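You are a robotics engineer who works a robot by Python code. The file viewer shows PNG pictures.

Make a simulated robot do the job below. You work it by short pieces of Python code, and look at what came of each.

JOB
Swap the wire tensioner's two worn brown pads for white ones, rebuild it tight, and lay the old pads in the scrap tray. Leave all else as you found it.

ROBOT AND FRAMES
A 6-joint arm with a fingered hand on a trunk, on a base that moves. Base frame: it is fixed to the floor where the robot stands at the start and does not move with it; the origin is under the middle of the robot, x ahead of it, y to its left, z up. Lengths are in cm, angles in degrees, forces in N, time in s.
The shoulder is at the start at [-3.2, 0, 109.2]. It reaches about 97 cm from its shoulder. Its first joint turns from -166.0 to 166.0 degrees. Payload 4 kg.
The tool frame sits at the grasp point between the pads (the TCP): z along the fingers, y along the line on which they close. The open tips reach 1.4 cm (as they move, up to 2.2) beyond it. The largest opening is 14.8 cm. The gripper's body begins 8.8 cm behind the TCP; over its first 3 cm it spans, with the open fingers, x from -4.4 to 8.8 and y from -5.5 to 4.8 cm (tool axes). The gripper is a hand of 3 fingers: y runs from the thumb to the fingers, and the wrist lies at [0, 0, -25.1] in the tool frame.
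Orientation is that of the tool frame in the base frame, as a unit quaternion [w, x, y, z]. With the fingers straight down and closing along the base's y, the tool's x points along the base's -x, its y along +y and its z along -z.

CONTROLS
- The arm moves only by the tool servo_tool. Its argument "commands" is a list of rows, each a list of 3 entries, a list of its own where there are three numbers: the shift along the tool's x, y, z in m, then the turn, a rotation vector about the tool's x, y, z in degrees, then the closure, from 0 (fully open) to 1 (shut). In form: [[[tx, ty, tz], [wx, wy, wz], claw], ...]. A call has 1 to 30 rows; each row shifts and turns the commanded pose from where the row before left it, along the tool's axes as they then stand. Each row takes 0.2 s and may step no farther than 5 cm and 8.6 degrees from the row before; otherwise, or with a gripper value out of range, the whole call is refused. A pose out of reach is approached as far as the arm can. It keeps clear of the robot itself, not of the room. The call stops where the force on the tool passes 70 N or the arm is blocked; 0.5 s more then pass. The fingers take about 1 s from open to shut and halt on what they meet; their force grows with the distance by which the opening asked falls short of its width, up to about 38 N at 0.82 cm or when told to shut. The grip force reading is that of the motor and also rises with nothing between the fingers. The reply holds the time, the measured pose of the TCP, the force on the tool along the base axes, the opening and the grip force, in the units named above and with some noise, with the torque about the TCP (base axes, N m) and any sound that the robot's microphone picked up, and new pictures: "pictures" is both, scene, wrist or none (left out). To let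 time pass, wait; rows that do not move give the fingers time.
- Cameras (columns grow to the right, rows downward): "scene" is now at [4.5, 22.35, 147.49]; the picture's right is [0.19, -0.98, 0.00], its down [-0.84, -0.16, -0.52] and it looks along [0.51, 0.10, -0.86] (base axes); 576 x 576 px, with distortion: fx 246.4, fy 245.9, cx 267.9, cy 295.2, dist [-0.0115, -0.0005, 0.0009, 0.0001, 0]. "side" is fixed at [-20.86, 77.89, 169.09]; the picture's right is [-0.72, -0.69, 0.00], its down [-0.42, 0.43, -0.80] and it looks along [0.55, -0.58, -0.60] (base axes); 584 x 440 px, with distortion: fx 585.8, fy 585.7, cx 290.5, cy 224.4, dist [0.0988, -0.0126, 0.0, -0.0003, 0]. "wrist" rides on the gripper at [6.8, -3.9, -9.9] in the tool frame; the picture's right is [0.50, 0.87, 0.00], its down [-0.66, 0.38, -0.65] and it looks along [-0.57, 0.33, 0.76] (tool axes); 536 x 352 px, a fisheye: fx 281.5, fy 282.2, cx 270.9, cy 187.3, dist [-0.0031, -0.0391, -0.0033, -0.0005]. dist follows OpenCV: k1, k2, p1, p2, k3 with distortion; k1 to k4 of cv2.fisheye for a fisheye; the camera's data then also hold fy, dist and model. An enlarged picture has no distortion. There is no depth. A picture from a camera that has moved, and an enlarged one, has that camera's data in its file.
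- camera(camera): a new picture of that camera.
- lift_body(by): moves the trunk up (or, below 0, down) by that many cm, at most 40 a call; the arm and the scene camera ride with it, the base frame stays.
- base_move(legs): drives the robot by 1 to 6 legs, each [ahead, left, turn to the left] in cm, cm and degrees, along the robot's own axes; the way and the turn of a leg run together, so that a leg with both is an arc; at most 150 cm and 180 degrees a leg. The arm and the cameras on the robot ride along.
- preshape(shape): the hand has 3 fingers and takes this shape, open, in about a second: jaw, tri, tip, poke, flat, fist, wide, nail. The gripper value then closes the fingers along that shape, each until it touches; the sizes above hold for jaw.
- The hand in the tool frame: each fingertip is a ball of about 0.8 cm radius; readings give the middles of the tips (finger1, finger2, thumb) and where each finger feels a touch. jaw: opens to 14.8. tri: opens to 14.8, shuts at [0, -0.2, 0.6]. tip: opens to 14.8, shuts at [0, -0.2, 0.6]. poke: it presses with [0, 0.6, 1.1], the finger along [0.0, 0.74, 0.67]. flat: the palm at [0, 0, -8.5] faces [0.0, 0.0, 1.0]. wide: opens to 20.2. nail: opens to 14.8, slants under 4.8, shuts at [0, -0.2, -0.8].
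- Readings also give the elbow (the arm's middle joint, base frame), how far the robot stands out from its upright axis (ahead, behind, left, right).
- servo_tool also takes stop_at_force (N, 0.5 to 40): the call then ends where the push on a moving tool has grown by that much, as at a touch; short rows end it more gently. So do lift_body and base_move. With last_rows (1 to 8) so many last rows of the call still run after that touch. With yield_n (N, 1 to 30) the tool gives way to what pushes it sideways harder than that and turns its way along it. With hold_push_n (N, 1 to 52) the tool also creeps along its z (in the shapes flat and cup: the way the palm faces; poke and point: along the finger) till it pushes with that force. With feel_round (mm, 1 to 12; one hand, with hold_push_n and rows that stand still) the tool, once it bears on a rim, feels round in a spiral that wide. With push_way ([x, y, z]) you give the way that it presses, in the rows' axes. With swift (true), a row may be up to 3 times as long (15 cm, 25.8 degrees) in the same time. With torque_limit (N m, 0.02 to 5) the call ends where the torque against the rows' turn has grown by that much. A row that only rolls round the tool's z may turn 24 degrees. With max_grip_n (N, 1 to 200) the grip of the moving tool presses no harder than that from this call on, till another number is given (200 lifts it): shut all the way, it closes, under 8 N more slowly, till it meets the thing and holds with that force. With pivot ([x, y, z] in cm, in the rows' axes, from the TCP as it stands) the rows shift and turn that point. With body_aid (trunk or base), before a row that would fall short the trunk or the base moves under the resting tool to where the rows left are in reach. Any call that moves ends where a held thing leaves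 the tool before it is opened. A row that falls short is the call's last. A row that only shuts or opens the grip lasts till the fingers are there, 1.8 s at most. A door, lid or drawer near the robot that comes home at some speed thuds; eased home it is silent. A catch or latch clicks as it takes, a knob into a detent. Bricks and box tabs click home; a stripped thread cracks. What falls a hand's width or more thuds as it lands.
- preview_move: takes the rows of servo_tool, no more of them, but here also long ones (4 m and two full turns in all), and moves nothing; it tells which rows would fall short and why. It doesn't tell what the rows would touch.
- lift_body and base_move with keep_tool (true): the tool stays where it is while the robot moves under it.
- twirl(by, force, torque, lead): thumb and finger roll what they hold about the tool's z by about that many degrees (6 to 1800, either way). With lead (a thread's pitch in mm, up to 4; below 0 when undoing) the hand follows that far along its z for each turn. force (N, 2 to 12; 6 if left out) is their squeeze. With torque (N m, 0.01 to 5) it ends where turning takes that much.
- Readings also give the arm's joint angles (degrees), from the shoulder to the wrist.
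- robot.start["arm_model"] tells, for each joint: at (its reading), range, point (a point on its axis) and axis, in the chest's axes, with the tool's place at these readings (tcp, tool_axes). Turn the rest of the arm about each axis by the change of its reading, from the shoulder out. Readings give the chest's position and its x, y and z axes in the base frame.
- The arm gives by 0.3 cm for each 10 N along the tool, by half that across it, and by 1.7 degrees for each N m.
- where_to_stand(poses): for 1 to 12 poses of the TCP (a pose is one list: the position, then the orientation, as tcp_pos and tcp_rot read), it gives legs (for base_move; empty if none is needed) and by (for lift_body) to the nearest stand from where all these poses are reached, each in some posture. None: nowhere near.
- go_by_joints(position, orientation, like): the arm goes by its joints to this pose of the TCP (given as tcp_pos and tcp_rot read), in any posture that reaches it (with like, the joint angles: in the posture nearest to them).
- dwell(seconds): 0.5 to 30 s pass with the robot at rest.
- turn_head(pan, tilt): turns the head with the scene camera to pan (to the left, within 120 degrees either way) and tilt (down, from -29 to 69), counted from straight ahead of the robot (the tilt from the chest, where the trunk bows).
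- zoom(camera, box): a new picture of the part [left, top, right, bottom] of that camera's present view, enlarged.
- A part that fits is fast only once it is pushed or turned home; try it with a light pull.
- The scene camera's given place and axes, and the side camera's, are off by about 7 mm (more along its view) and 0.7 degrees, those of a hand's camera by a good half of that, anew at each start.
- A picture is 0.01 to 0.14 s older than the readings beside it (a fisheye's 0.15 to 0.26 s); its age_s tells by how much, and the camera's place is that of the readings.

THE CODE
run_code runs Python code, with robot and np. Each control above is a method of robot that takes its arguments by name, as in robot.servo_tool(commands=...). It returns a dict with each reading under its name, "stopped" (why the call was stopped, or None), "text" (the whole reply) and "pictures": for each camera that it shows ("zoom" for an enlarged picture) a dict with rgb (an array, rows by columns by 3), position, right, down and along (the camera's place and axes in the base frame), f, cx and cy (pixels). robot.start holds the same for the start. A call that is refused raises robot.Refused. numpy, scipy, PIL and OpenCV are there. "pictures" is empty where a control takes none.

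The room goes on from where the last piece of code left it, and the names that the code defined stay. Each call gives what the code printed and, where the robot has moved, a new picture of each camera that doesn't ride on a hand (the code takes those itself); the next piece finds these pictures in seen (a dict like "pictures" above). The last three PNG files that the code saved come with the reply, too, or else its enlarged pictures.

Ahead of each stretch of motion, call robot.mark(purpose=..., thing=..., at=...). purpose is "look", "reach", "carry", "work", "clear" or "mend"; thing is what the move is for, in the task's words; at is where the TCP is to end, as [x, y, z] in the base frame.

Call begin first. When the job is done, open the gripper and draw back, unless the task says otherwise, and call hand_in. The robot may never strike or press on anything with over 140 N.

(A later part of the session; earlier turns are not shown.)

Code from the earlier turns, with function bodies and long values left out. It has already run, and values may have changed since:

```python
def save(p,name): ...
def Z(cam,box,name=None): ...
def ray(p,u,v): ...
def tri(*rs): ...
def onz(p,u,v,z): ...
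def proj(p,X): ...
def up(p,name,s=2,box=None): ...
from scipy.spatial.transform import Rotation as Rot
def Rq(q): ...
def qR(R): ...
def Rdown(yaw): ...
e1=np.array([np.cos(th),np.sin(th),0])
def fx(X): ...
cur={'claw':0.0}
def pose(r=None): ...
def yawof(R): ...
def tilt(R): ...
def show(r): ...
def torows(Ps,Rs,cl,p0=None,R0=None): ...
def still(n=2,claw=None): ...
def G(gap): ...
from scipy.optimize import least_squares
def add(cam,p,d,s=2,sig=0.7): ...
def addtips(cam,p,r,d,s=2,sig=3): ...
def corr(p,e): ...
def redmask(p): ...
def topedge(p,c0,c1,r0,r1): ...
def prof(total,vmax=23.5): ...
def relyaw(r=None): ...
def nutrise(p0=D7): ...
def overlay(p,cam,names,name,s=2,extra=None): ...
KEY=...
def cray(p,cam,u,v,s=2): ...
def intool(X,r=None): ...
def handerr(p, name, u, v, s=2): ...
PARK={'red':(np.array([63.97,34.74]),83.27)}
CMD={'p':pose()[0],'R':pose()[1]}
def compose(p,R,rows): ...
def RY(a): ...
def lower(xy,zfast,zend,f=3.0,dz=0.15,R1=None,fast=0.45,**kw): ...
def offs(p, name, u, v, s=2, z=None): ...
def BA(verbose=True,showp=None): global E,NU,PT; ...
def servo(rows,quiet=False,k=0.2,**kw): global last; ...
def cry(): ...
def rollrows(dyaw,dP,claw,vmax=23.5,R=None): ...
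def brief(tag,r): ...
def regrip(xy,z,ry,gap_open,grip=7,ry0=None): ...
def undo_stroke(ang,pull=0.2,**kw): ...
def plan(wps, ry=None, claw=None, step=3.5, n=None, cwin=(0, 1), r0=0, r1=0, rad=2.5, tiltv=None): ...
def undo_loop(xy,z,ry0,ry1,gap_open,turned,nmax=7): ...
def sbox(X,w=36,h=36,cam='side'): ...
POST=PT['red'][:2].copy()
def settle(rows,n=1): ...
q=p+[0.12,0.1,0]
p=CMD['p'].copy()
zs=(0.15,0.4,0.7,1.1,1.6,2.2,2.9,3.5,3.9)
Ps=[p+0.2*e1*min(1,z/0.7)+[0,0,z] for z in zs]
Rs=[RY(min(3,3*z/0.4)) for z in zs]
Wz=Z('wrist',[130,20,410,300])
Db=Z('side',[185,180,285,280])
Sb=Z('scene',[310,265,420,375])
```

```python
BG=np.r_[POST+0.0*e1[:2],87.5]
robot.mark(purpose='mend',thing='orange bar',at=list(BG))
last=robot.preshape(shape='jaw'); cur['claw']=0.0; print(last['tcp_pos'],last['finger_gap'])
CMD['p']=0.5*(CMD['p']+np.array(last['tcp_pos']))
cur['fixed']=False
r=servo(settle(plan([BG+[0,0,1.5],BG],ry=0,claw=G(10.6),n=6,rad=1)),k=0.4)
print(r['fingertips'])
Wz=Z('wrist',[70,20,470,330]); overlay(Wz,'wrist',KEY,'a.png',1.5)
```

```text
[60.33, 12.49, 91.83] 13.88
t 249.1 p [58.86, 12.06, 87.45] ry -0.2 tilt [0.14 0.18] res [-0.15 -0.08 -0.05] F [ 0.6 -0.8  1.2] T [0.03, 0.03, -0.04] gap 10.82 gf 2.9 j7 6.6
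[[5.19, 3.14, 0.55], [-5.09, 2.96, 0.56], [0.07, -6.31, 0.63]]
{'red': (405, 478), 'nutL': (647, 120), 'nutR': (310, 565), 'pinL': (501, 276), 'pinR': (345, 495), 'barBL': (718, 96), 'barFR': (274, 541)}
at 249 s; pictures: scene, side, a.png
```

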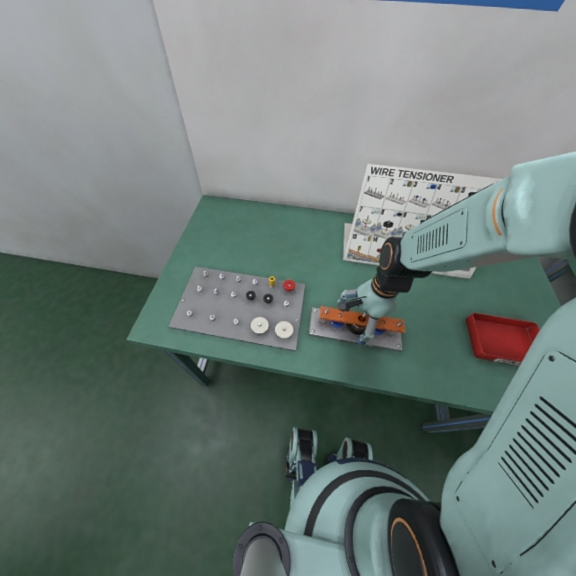

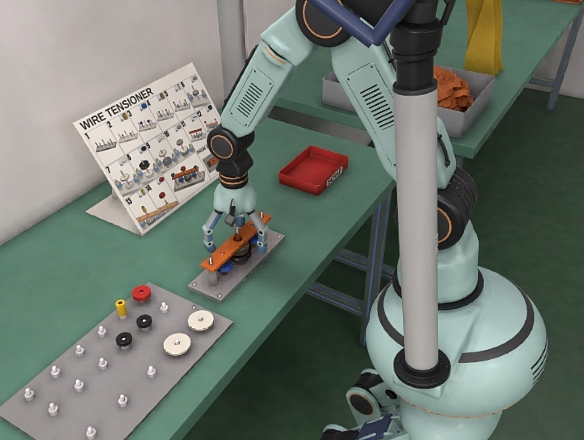

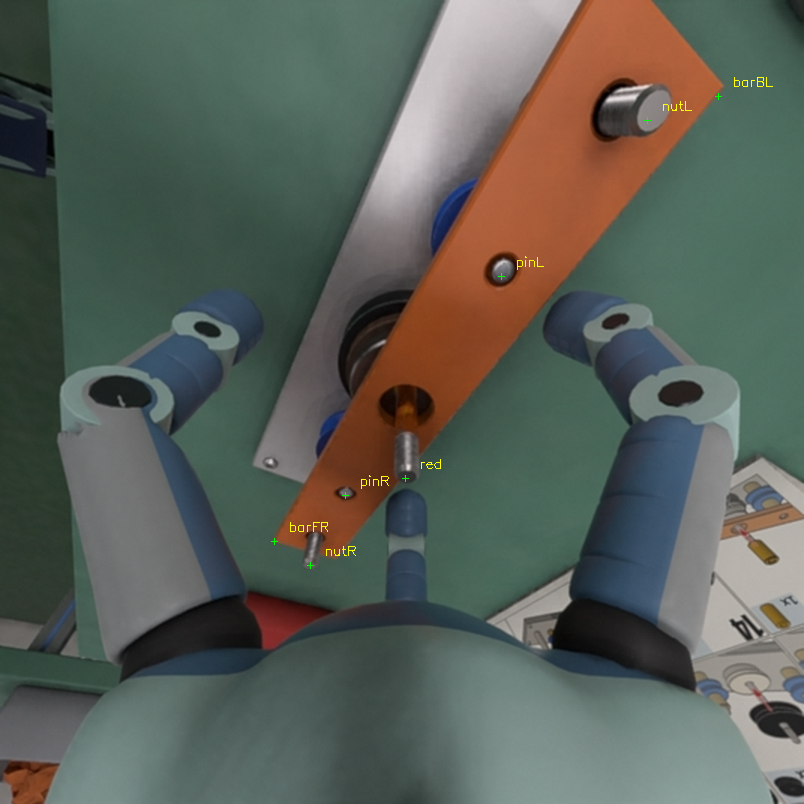

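```python
cur['fixed']=True
r=servo(still(1,G(6.0))+still(1,G(6.0)),max_grip_n=10); print(r['fingertips'])
r=servo(still(5,1.0),max_grip_n=10); print(r['fingertips'])
Wz=Z('wrist',[130,20,410,300]); overlay(Wz,'wrist',KEY,'a.png',1.5)
Db=Z('side',[200,200,275,275]); up(Db,'b.png',1.5)
```

```text
t 251.4 p [59.04, 12.11, 87.76] ry -0.2 tilt [0.22 0.27] res [0.09 0.   0.28] F [3.33 0.56 0.25] T [0.02, 0.01, -0.01] gap 6.05 gf 0.0 j7 6.6
    touch [[3.25, 1.48, 0.7], [-3.38, 1.55, 0.6], None] tips [[3.33, 2.07, 0.72], [-3.35, 2.25, 0.6], [-0.03, -3.95, 0.58]]
[[3.33, 2.07, 0.72], [-3.35, 2.25, 0.6], [-0.03, -3.95, 0.58]]
t 253.1 p [59.2, 12.19, 87.51] ry -0.2 tilt [0.07 0.09] res [0.25 0.08 0.03] F [4.98 0.11 0.39] T [0.02, -0.02, 0.07] gap 4.51 gf 10.2 j7 6.6
    touch [[2.77, 1.55, 0.53], [-2.55, 1.64, 0.51], [0.0, -1.92, 0.53]] tips [[2.79, 2.06, 0.5], [-2.54, 2.1, 0.51], [0.0, -2.49, 0.59]]
[[2.79, 2.06, 0.5], [-2.54, 2.1, 0.51], [0.0, -2.49, 0.59]]
{'red': (405, 559), 'nutR': (239, 711), 'pinL': (570, 209), 'pinR': (301, 590), 'barFR': (179, 669)}
at 253 s; pictures: scene, side, a.png, b.png
```

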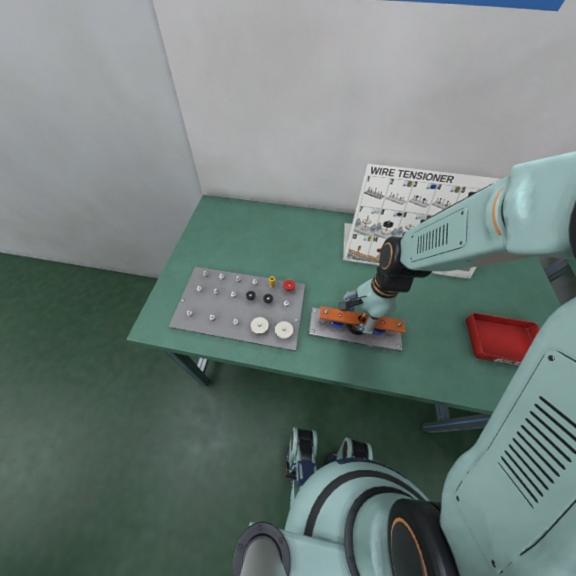

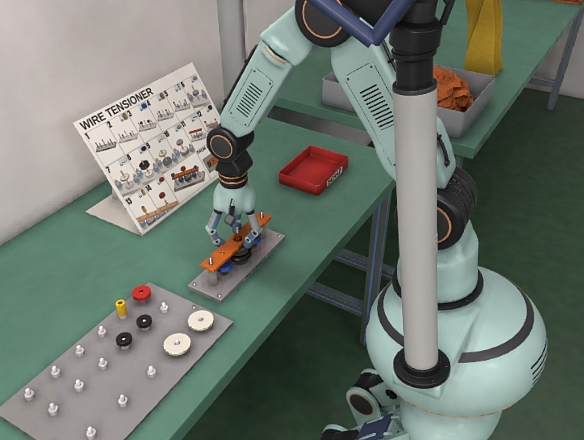

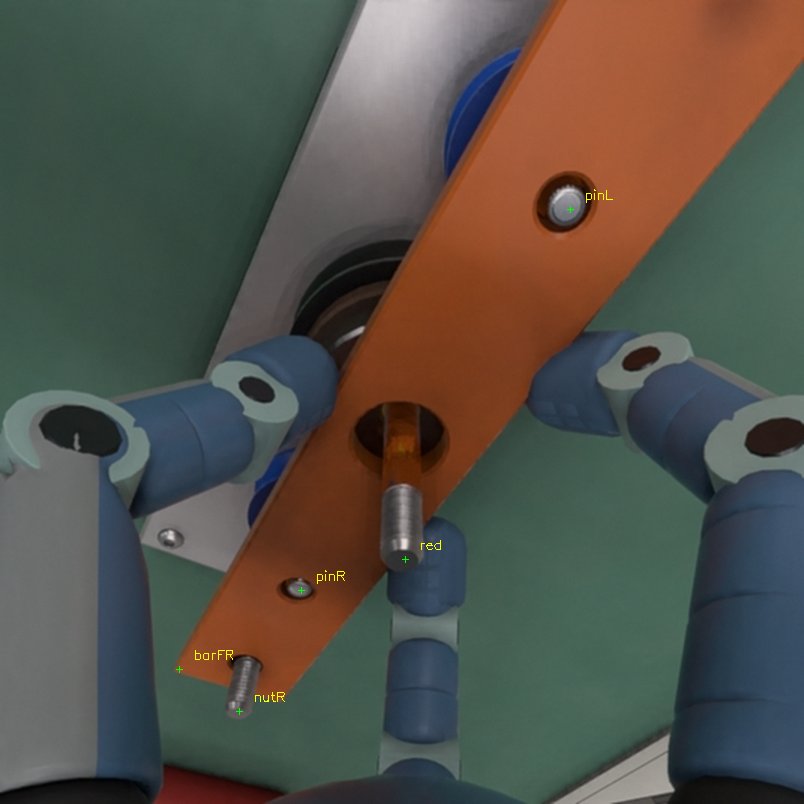

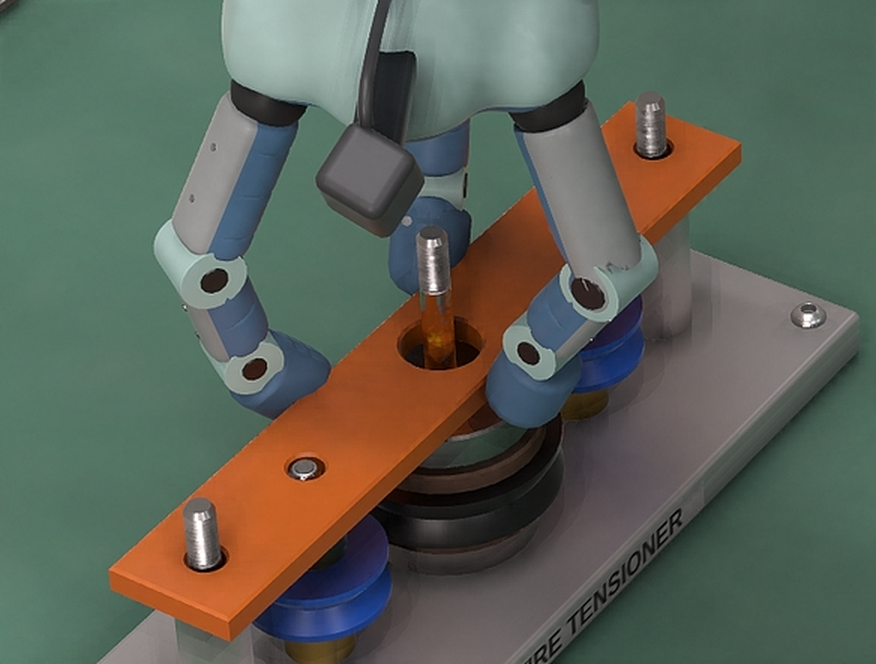

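```python
robot.mark(purpose='carry',thing='orange bar',at=[56.8,41.8,84.2])
def nudge(d,dyaw=0,n=2,**kw):
    R1=Rot.from_euler('z',dyaw,degrees=True)*CMD['R']
    rows=torows([CMD['p']+np.array(d,float)],[R1],[cur['claw']],CMD['p'],CMD['R'])
    return servo(settle(rows,n),**kw)
r=nudge(0.35*e1,0.7,3)
```

```text
t 254.1 p [59.2, 12.14, 87.49] ry 0.5 tilt [0.21 0.27] res [-0.09 -0.04  0.01] F [ 1.45 -0.23  0.18] T [0.02, 0.02, -0.03] gap 4.59 gf 10.5 j7 5.7
    touch [[2.77, 1.39, 0.53], [-2.59, 1.34, 0.48], [0.01, -2.21, 0.59]] tips [[2.82, 2.01, 0.52], [-2.55, 1.92, 0.57], [0.01, -2.73, 0.59]]
at 254 s; pictures: scene, side
```

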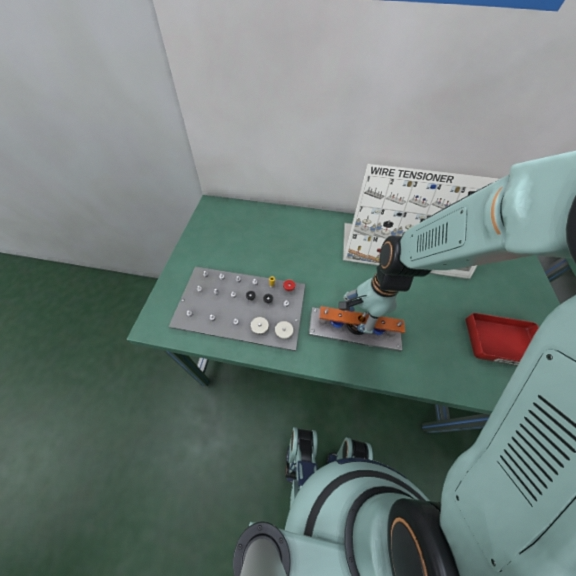

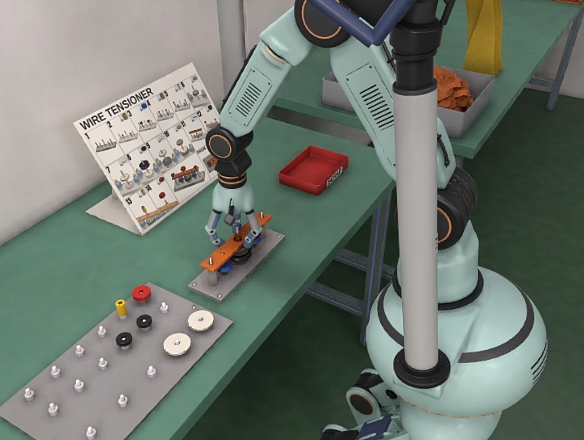

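```python
p=CMD['p'].copy(); q=p+0.23*e1; R1=Rot.from_euler('z',-0.2,degrees=True)*CMD['R']
Ps=[q+[0,0,z] for z in (0.0,0.15,0.4,0.7,1.0)]
r=servo(settle(torows(Ps,[R1]*len(Ps),[1.0]*len(Ps),CMD['p'],CMD['R']),3),stop_at_force=6)
Wz=Z('wrist',[130,20,410,300]); overlay(Wz,'wrist',KEY,'a.png',1.5)
Db=Z('side',[195,195,280,280]); up(Db,'b.png',1.5)
```

```text
t 255.9 p [59.51, 12.33, 88.49] ry 0.5 tilt [0.23 0.11] res [-0.01  0.1   0.01] F [ 0.2  -0.06 -1.62] T [0.0, -0.04, -0.02] gap 4.47 gf 9.9 j7 5.7
    touch [[2.81, 1.21, 0.48], [-2.77, 1.22, 0.45], [0.08, -2.35, 0.7]] tips [[2.78, 1.79, 0.49], [-2.64, 1.68, 0.54], [-0.03, -2.92, 0.71]]
{'red': (385, 512), 'nutR': (229, 675), 'pinL': (544, 181), 'pinR': (290, 556), 'barFR': (170, 637)}
at 256 s; pictures: scene, side, a.png, b.png
```

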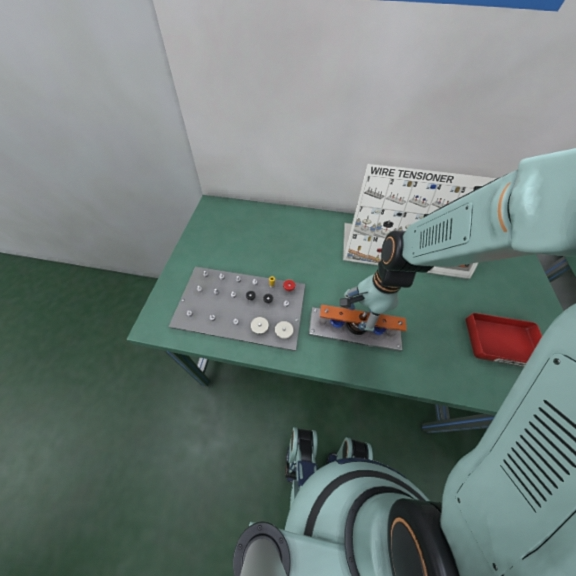

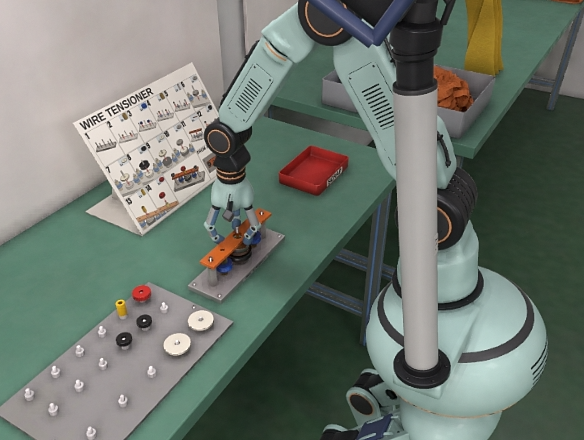

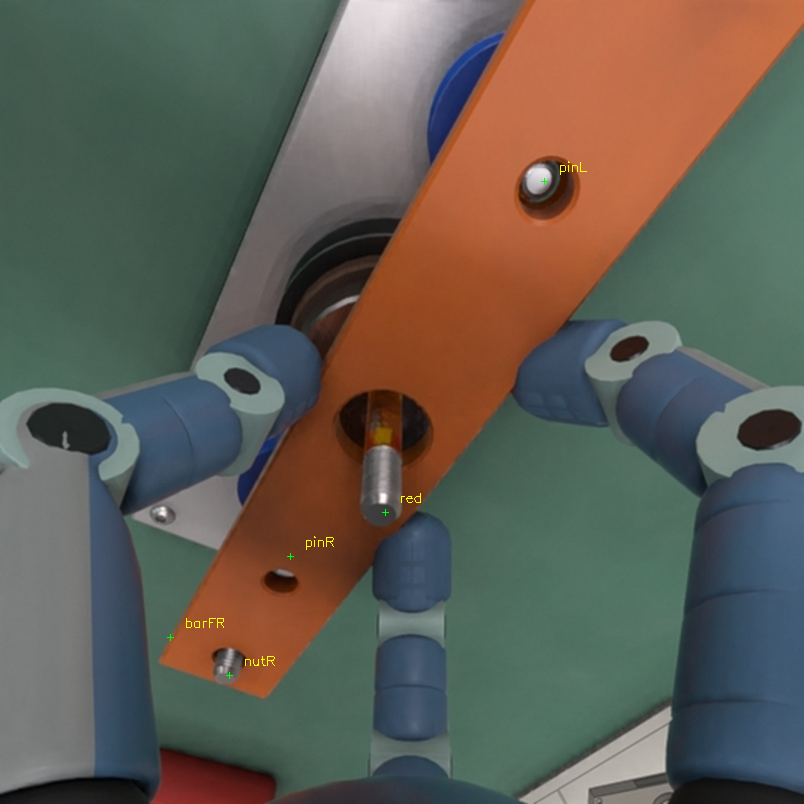

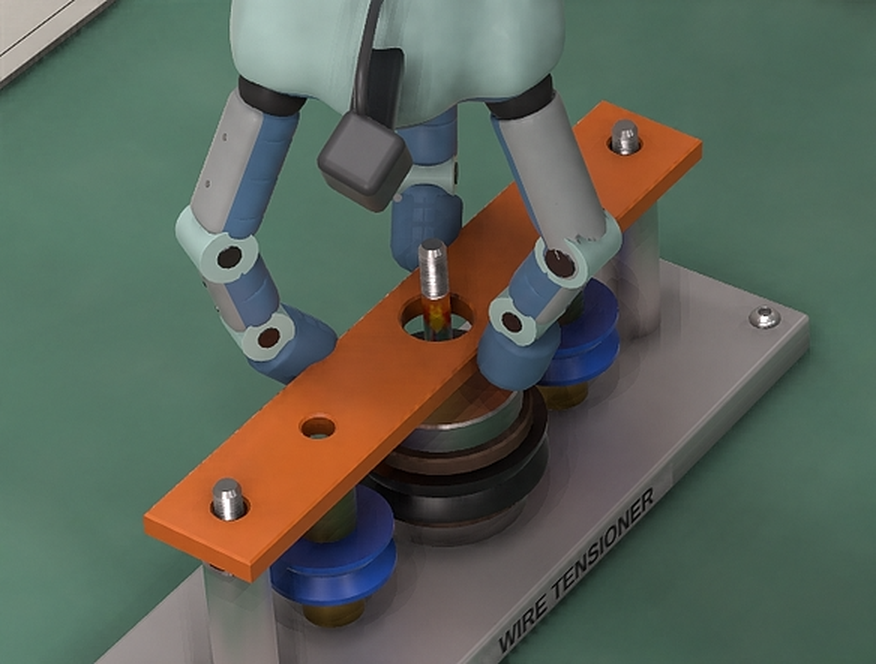

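```python
p=CMD['p'].copy()
Ps=[p+[0,0,z] for z in (0.25,0.6,1.0,1.45,1.95,2.45,2.95,3.45,3.95,4.4,4.7)]
r=servo(settle(torows(Ps,[CMD['R']]*len(Ps),[1.0]*len(Ps),CMD['p'],CMD['R']),1),stop_at_force=5)
Wb=Z('wrist',[130,0,440,310]); overlay(Wb,'wrist',KEY,'a.png',1.6)
Db=Z('side',[190,180,285,275]); up(Db,'b.png',1.6)
Sb=Z('scene',[315,270,425,380]); up(Sb,'c.png',1.6)
```

```text
t 258.5 p [59.53, 12.34, 93.18] ry 0.5 tilt [0.21 0.27] res [0.01 0.11 0.  ] F [-0.2  0.4 -1.4] T [0.0, 0.01, -0.01] gap 4.56 gf 10.9 j7 5.5
    touch [[2.8, 1.27, 0.46], [-2.72, 1.21, 0.51], [-0.1, -2.42, 0.59]] tips [[2.78, 1.79, 0.49], [-2.64, 1.68, 0.54], [-0.03, -2.92, 0.71]]
{'red': (353, 450), 'nutL': (584, 50), 'nutR': (238, 604), 'pinL': (459, 224), 'pinR': (284, 513), 'barBL': (666, 29), 'barFR': (193, 582)}
at 259 s; pictures: scene, side, a.png, b.png, c.png
```

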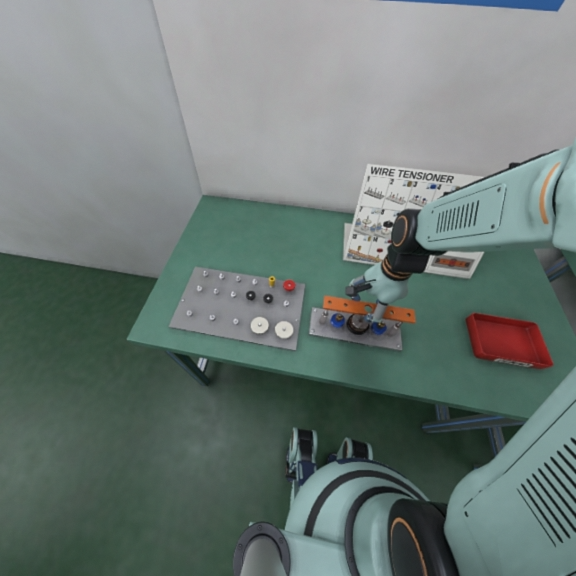

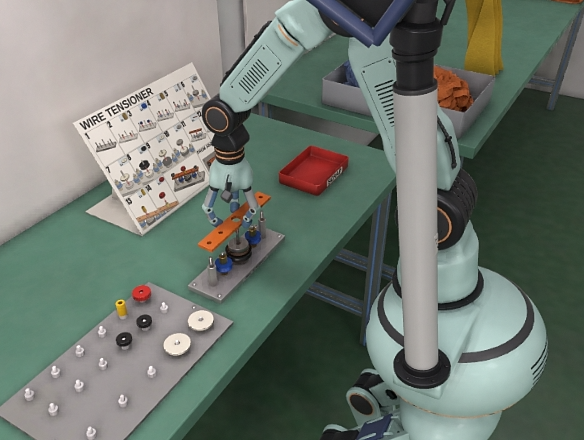

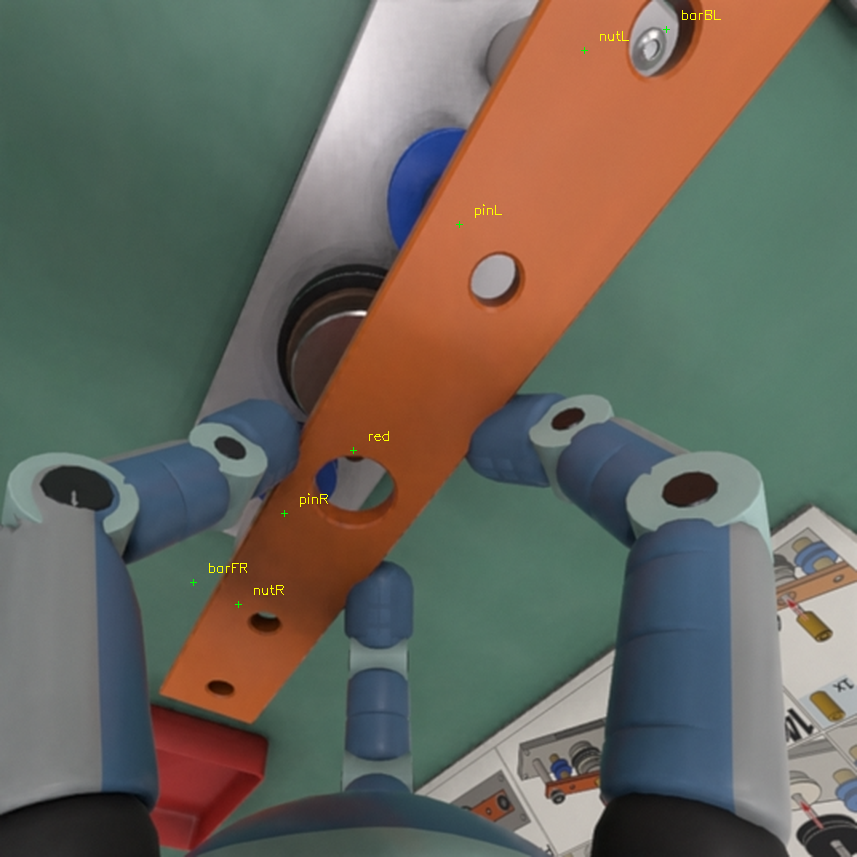

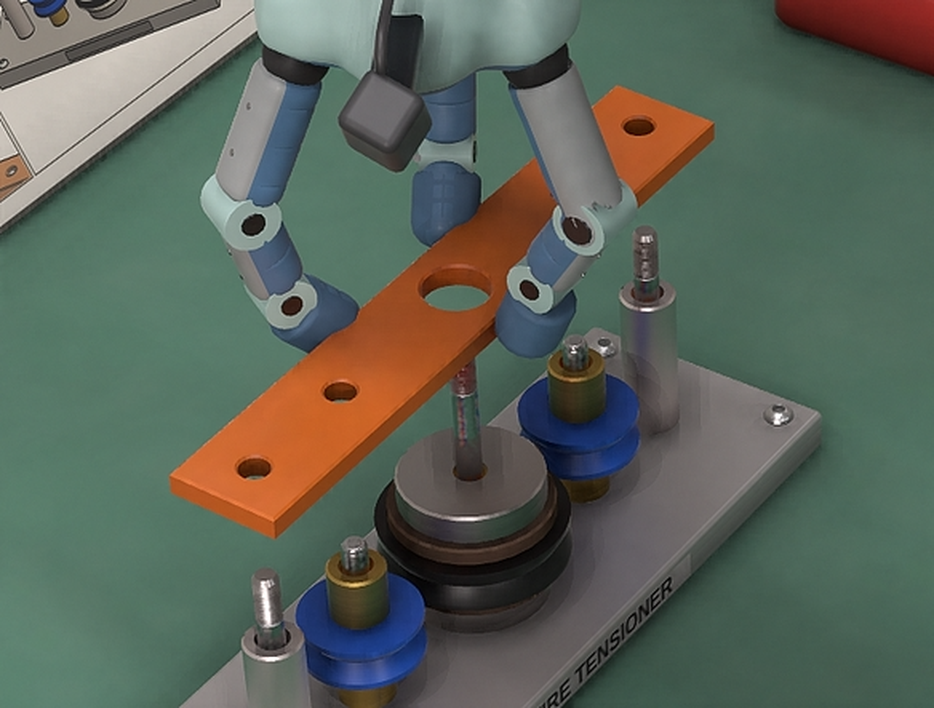

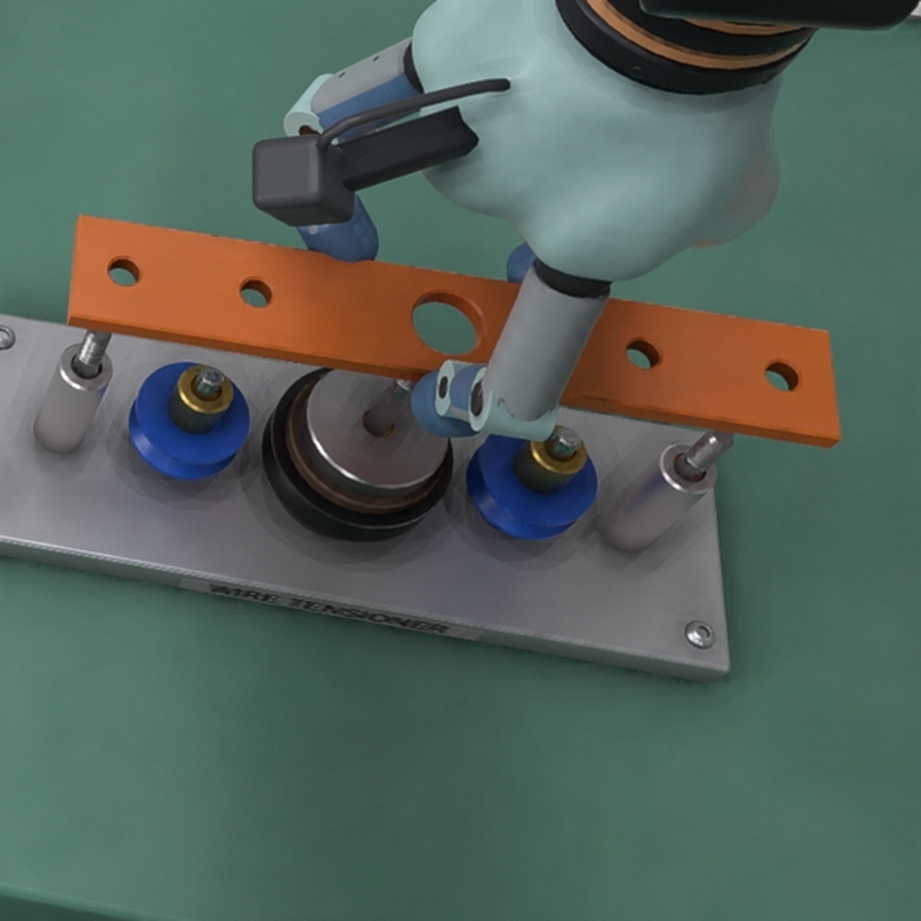

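```python
BARM={'BL':(1.8,11.2,0),'FL':(-1.8,11.2,0),'FR':(-1.8,-11.2,0),'BR':(1.8,-11.2,0),'hL':(0,9.71,0),'hR':(0,-9.71,0),'pL':(0,5.7,0),'pR':(0,-5.7,0),'c':(0,0,0)}
RF=Rot.from_euler('z',12.7,degrees=True)
def fitbar(obs,X0):
    def res(x):
        R=RF*Rot.from_rotvec(x[3:],degrees=True); out=[]
        for cam,p,s,d in obs:
            pc=corr(p,E[cam])
            for k,uv in d.items(): out+=list(proj(pc,x[:3]+R.apply(BARM[k]))-np.array(uv)/s)
        return out
    s=least_squares(res,np.r_[X0,0,0,0]); print('bar centre',s.x[:3].round(2),'rot about e1,e2,z',s.x[3:].round(2),'rms',np.sqrt(np.mean(s.fun**2)).round(2))
    return s.x
xb=fitbar([('side',Db,1.6,{'BL':(170,476),'FL':(273,521),'FR':(714,123),'BR':(617,86),'hL':(254,467),'hR':(639,125),'pL':(340,391),'c':(454,287)}),
 ('scene',Sb,1.6,{'BL':(80,215),'FL':(68,317),'FR':(839,437),'BR':(829,331),'hL':(124,271),'hR':(783,376),'pL':(256,292),'pR':(645,353),'c':(449,321)})],[59,12,93])
print(intool(xb[:3]), POST)
xb2=fitbar([('side',Db,1.6,{'BL':(170,476),'FL':(273,521),'FR':(714,123),'BR':(617,86)}),('wrist',Wb,1.6,{'FR':(161,692),'BR':(250,722),'pL':(497,281),'c':(355,491),'hR':(221,688),'pR':(265,622)})],[59,12,93])
print(intool(xb2[:3]))
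```

```text
bar centre [59.   12.18 92.9 ] rot about e1,e2,z [ 0.02 -2.02  0.41] rms 0.76
[-0.04 -0.55  0.28] [59.01103623 12.13536647]
bar centre [59.02 12.19 92.85] rot about e1,e2,z [-0.01 -1.95  0.31] rms 0.73
[-0.03 -0.53  0.33]
at 259 s; pictures: none, as the robot has not moved
```

```python
BC=0.5*(PT['B2']+PT['B3']); BP=BC[:2]+0.54*e1[:2]
robot.mark(purpose='carry',thing='orange bar',at=[BP[0],BP[1],84.2])
cur['fixed']=False
r=servo(settle(plan([[BP[0],BP[1],93.0],[BP[0],BP[1],85.6]],ry=0,step=3.0,rad=5)),k=0.4)
if 'touch' in r and all(r['touch']):
    r=lower(BP,84.9,83.7,f=2.5,dz=0.13)
Wz=Z('wrist',[130,0,440,310]); overlay(Wz,'wrist',KEY,'a.png',1.3)
Db=Z('side',[60,270,200,390]); up(Db,'b.png',1.6)
```

```text
t 262.4 p [57.14, 41.74, 85.63] ry 0.1 tilt [0.07 0.09] res [ 0.19 -0.07  0.03] F [ 0.2 -0.3 -1.1] T [-0.01, -0.01, 0.0] gap 4.56 gf 9.8 j7 41.1
    touch [[2.77, 1.2, 0.49], [-2.72, 1.12, 0.51], [0.08, -2.38, 0.61]] tips [[2.78, 1.79, 0.49], [-2.64, 1.68, 0.54], [-0.03, -2.92, 0.71]]
t 264.7 p [56.91, 41.94, 84.37] ry 0.1 tilt [0.07 0.09] res [-0.04  0.13 -0.  ] F [-1.  -0.1 -1.1] T [-0.01, 0.0, 0.04] gap 4.62 gf 9.8 j7 41.3
    touch [[2.78, 1.25, 0.43], [-2.65, 1.2, 0.44], [0.06, -2.34, 0.58]] tips [[2.78, 1.79, 0.49], [-2.64, 1.68, 0.54], [0.03, -2.89, 0.61]]
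    STOP stopped in row 9: the force on the tool changed by as much as was aske
{'A1': (313, 564), 'A2': (383, 497), 'B1': (197, 525), 'B2': (252, 441), 'B3': (336, 316), 'barBL': (62, 694), 'scrFL': (6, 554), 'bBR': (312, 587)}
at 265 s; pictures: scene, side, a.png, b.png
```

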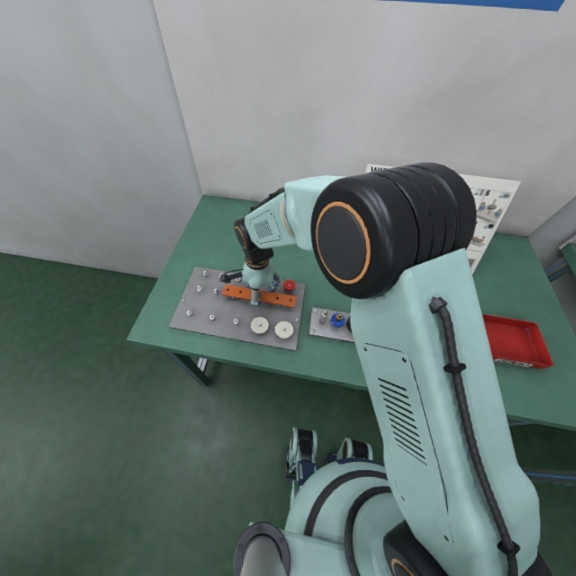

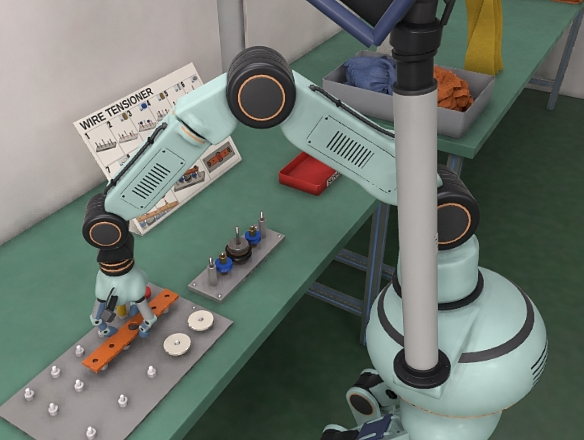

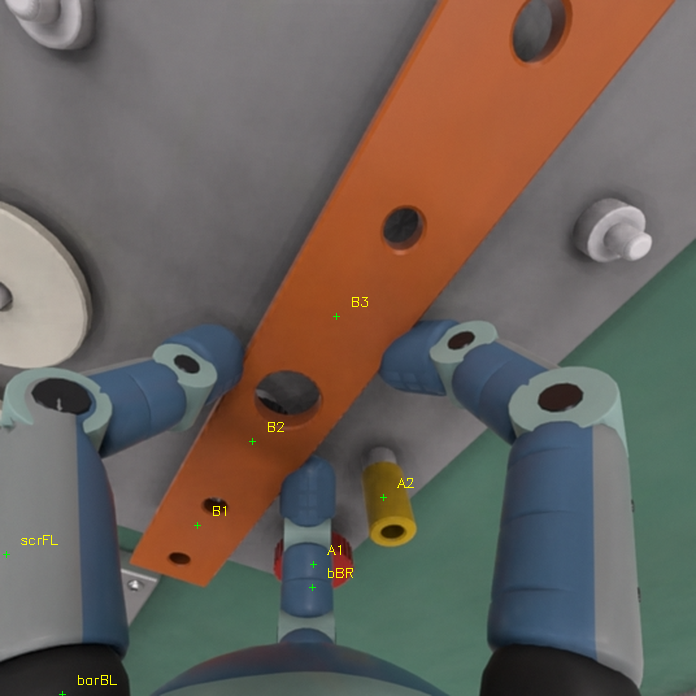

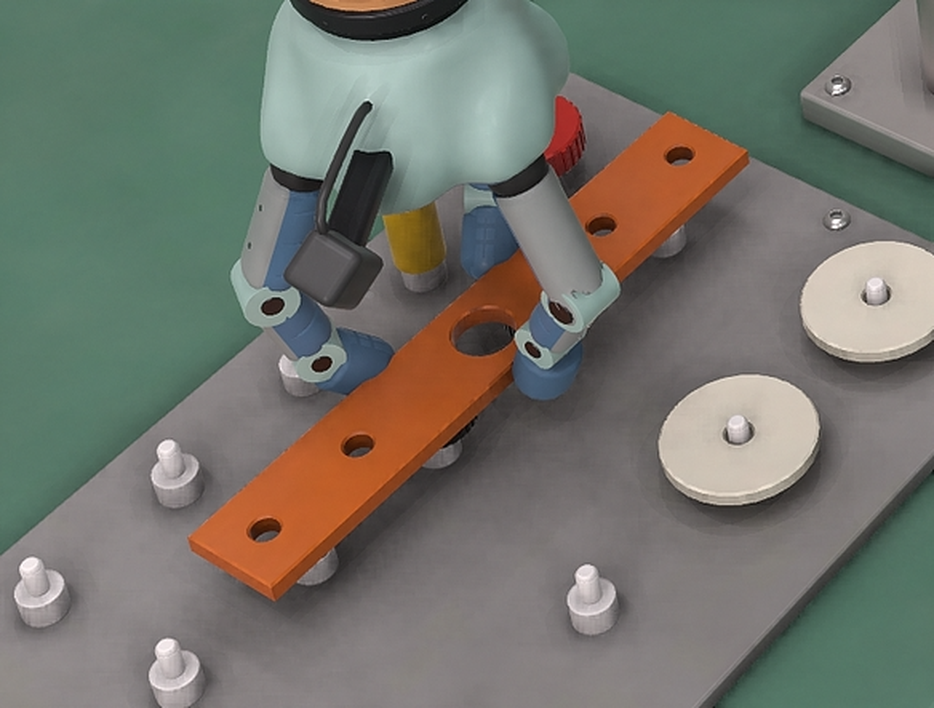

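```python
PARK['bar']=(CMD['p'][:2].copy(),84.3)
r=nudge([0,0,-0.1],n=0,quiet=True)
robot.mark(purpose='clear',thing='orange bar',at=[BP[0],BP[1],88])
r=servo(still(1,G(7.0))+still(1,G(8.8)),k=0.3)
robot.mark(purpose='reach',thing='upper steel washer',at=[POST[0],POST[1],86.6])
p=CMD['p']
r=servo(settle(plan([[p[0],p[1],90],[58,25,93.6],[POST[0],POST[1],93.6]],ry=0,rad=3)),k=0.4)
Db=Z('side',[60,270,200,390]); up(Db,'a.png',1.6)
Ds=Z('side',[212,222,268,278]); 
Ss=Z('scene',[335,302,381,348])
up(Ds,'b.png',2); up(Ss,'c.png',1.6)
```

```text
t 266.7 p [56.95, 41.81, 84.38] ry 0.1 tilt [0.07 0.09] res [-0.    0.    0.11] F [0.1  0.09 0.62] T [-0.02, 0.01, 0.06] gap 8.78 gf 0.1 j7 41.4
t 270.1 p [58.89, 12.17, 93.48] ry 0.1 tilt [0.07 0.09] res [-0.12  0.03 -0.12] F [-0.8 -0.3  0.4] T [0.03, -0.01, -0.01] gap 8.8 gf 0.2 j7 6.3
at 270 s; pictures: scene, side, a.png, b.png, c.png
```

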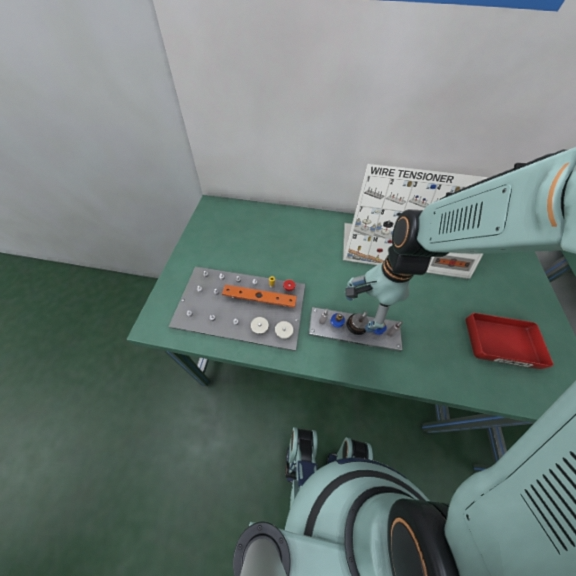

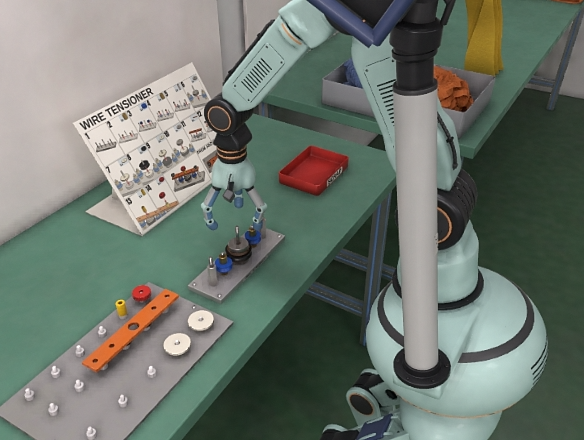

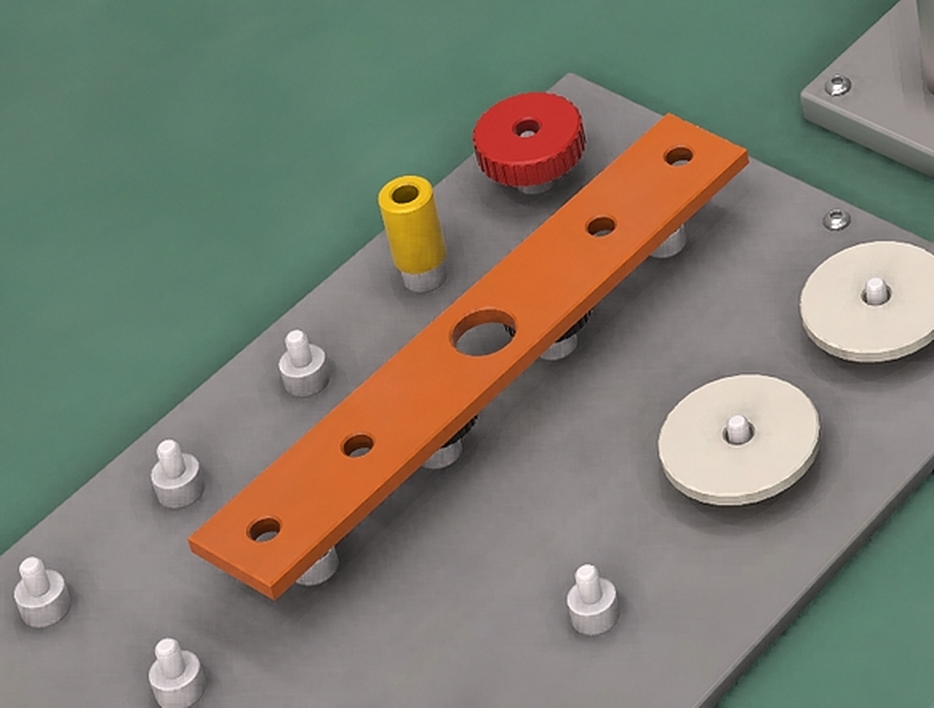

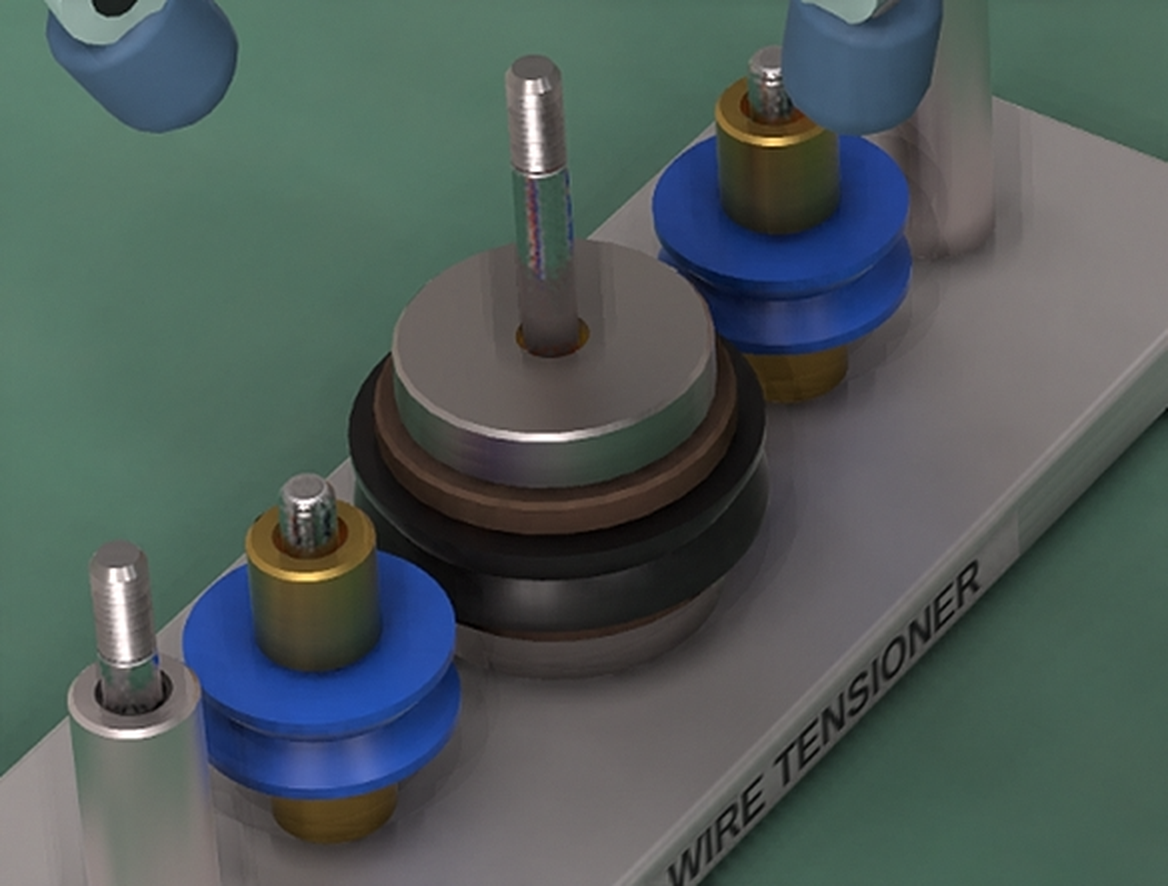

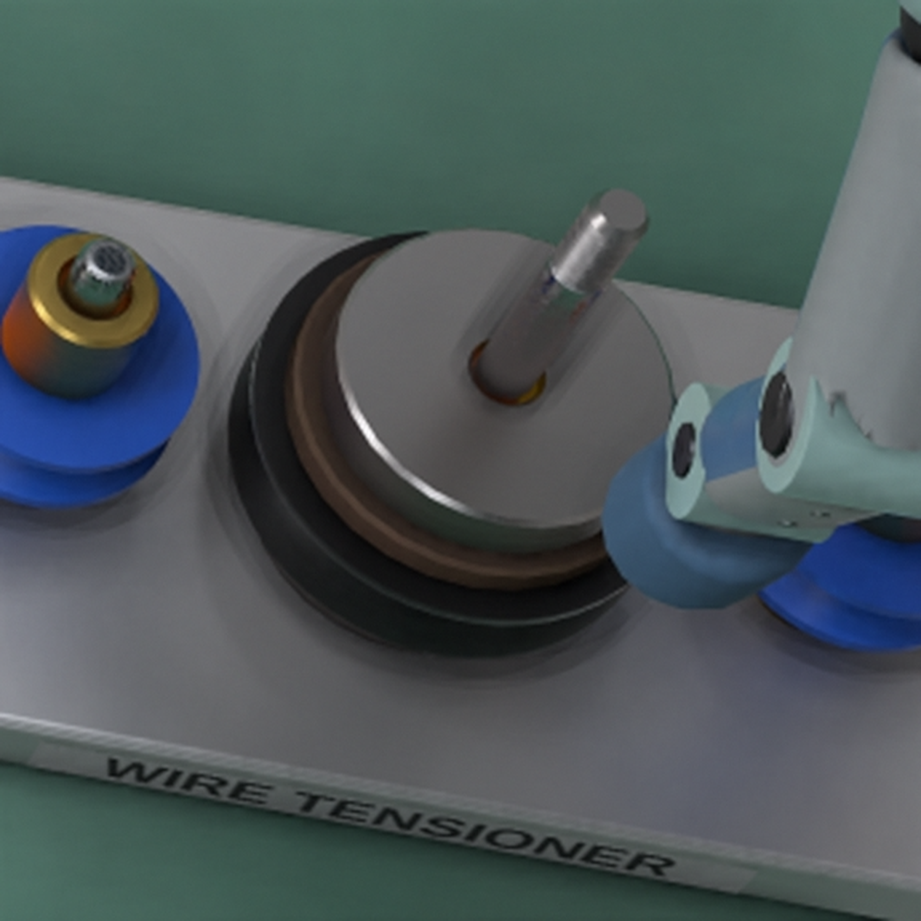

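```python
def circ(p,cam,c,r,z,s=2,n=180):
    pc=corr(p,E[cam]); a=np.linspace(0,2*np.pi,n)
    return np.array([proj(pc,[c[0]+r*np.cos(t),c[1]+r*np.sin(t),z]) for t in a])*s
from scipy.optimize import fsolve
def layer(p,c,ul,ur,vf,s=2,z0=85):
    f=lambda x:(lambda q:[q[:,0].max()-q[:,0].min()-(ur-ul),q[:,1].max()-vf])(circ(p,'side',c,x[0],x[1],s))
    x=least_squares(f,[2.3,z0]).x; q=circ(p,'side',c,x[0],x[1],s); return x.round(2),round((q[:,0].max()+q[:,0].min()-ul-ur)/2,1)
for n,a in {'washer top':(391,715,436),'washer bot':(395,718,488),'pad top':(373,735,503),'pad bot':(376,737,535),'pulley top':(348,765,574),'pulley bot':(354,770,633),'low washer bot':(410,734,678)}.items(): print(n,layer(Ds,POST,*a))
for n,a in {'blueL top':(182,456,724),'blueL bot':(188,461,797),'bushL top':(245,376,578)}.items(): print(n,layer(Ds,PT['pinL'],*a))
print('white pad top',layer(Db,PT['C2'],658,820,495,1.6,82),layer(Db,PT['C2'],659,821,505,1.6,82))
print(proj(corr(Ds,E['side']),PT['red'])*2)
```

```text
washer top (array([ 2.3 , 86.03]), np.float64(-1.3))
washer bot (array([ 2.3 , 85.08]), np.float64(-1.2))
pad top (array([ 2.58, 85.04]), np.float64(1.5))
pad bot (array([ 2.58, 84.45]), np.float64(1.2))
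pulley top (array([ 2.99, 84.07]), np.float64(2.6))
pulley bot (array([ 3.  , 82.98]), np.float64(1.3))
low washer bot (array([ 2.35, 81.57]), np.float64(-3.3))
blueL top (array([ 1.9, 84.6]), np.float64(0.1))
blueL bot (array([ 1.9 , 83.26]), np.float64(1.4))
bushL top (array([ 0.9 , 86.39]), np.float64(-0.4))
white pad top (array([ 2.61, 82.46]), np.float64(0.2)) (array([ 2.61, 81.98]), np.float64(0.9))
[532.93748834  68.78319138]
at 270 s; pictures: none, as the robot has not moved
```

```python
r=servo(settle(plan([[POST[0],POST[1],86.42]],ry=0,claw=G(5.6),n=7,cwin=(0,0.6))),k=0.4)
Wz=Z('wrist',[170,60,370,260]); overlay(Wz,'wrist',['red','pinL','pinR'],'a.png',1.3)
p,R=pose(); print({z:(proj(corr(Wz,E['wrist']),p+R.apply([0,0,p[2]-z]))*1.3).round() for z in (86.05,90.76)})
```

```text
t 272.0 p [58.85, 12.09, 86.53] ry -0.4 tilt [0. 0.] res [-0.16 -0.05  0.11] F [-0.2  0.4  0. ] T [-0.02, 0.03, -0.03] gap 5.62 gf 0.0 j7 7.3
{'red': (353, 613), 'pinL': (600, 97), 'pinR': (205, 630)}
{86.05: array([344., 378.]), 90.76: array([341., 609.])}
at 272 s; pictures: scene, side, a.png
```

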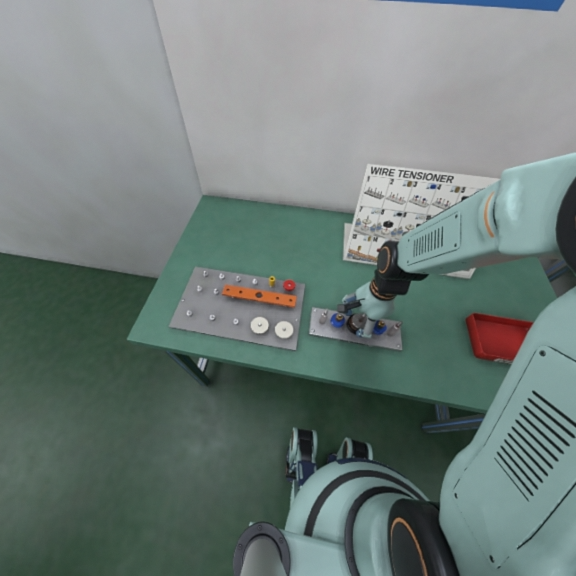

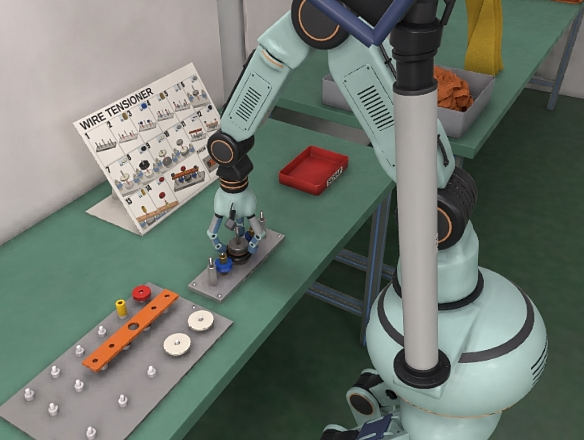

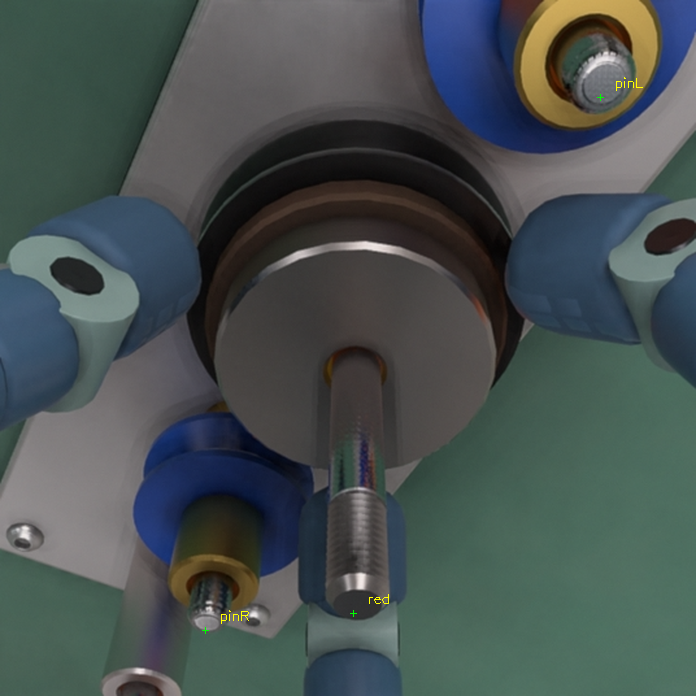

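```python
cur['fixed']=True
rows=torows([np.r_[POST+[0.02,0.0],86.4]],[RY(0)],[cur['claw']],CMD['p'],CMD['R'])
r=servo(rows+still(5,1.0),max_grip_n=8)
Wz=Z('wrist',[170,60,370,260]); overlay(Wz,'wrist',['red','pinL','pinR'],'a.png',1.3)
Ds=Z('side',[205,215,275,280]); up(Ds,'b.png',1.5)
```

```text
t 273.7 p [59.01, 12.13, 86.46] ry -0.4 tilt [ 0.02 -0.16] res [-0.02 -0.01  0.06] F [-0.14 -0.24  0.17] T [-0.03, 0.01, 0.0] gap 4.14 gf 7.7 j7 7.3
    touch [[1.91, 1.28, 0.48], [-1.81, 1.14, 0.56], [0.04, -2.18, 0.58]] tips [[2.39, 1.36, 0.53], [-2.34, 1.42, 0.62], [0.01, -2.77, 0.55]]
{'red': (349, 605), 'pinL': (600, 78), 'pinR': (200, 624)}
at 274 s; pictures: scene, side, a.png, b.png
```

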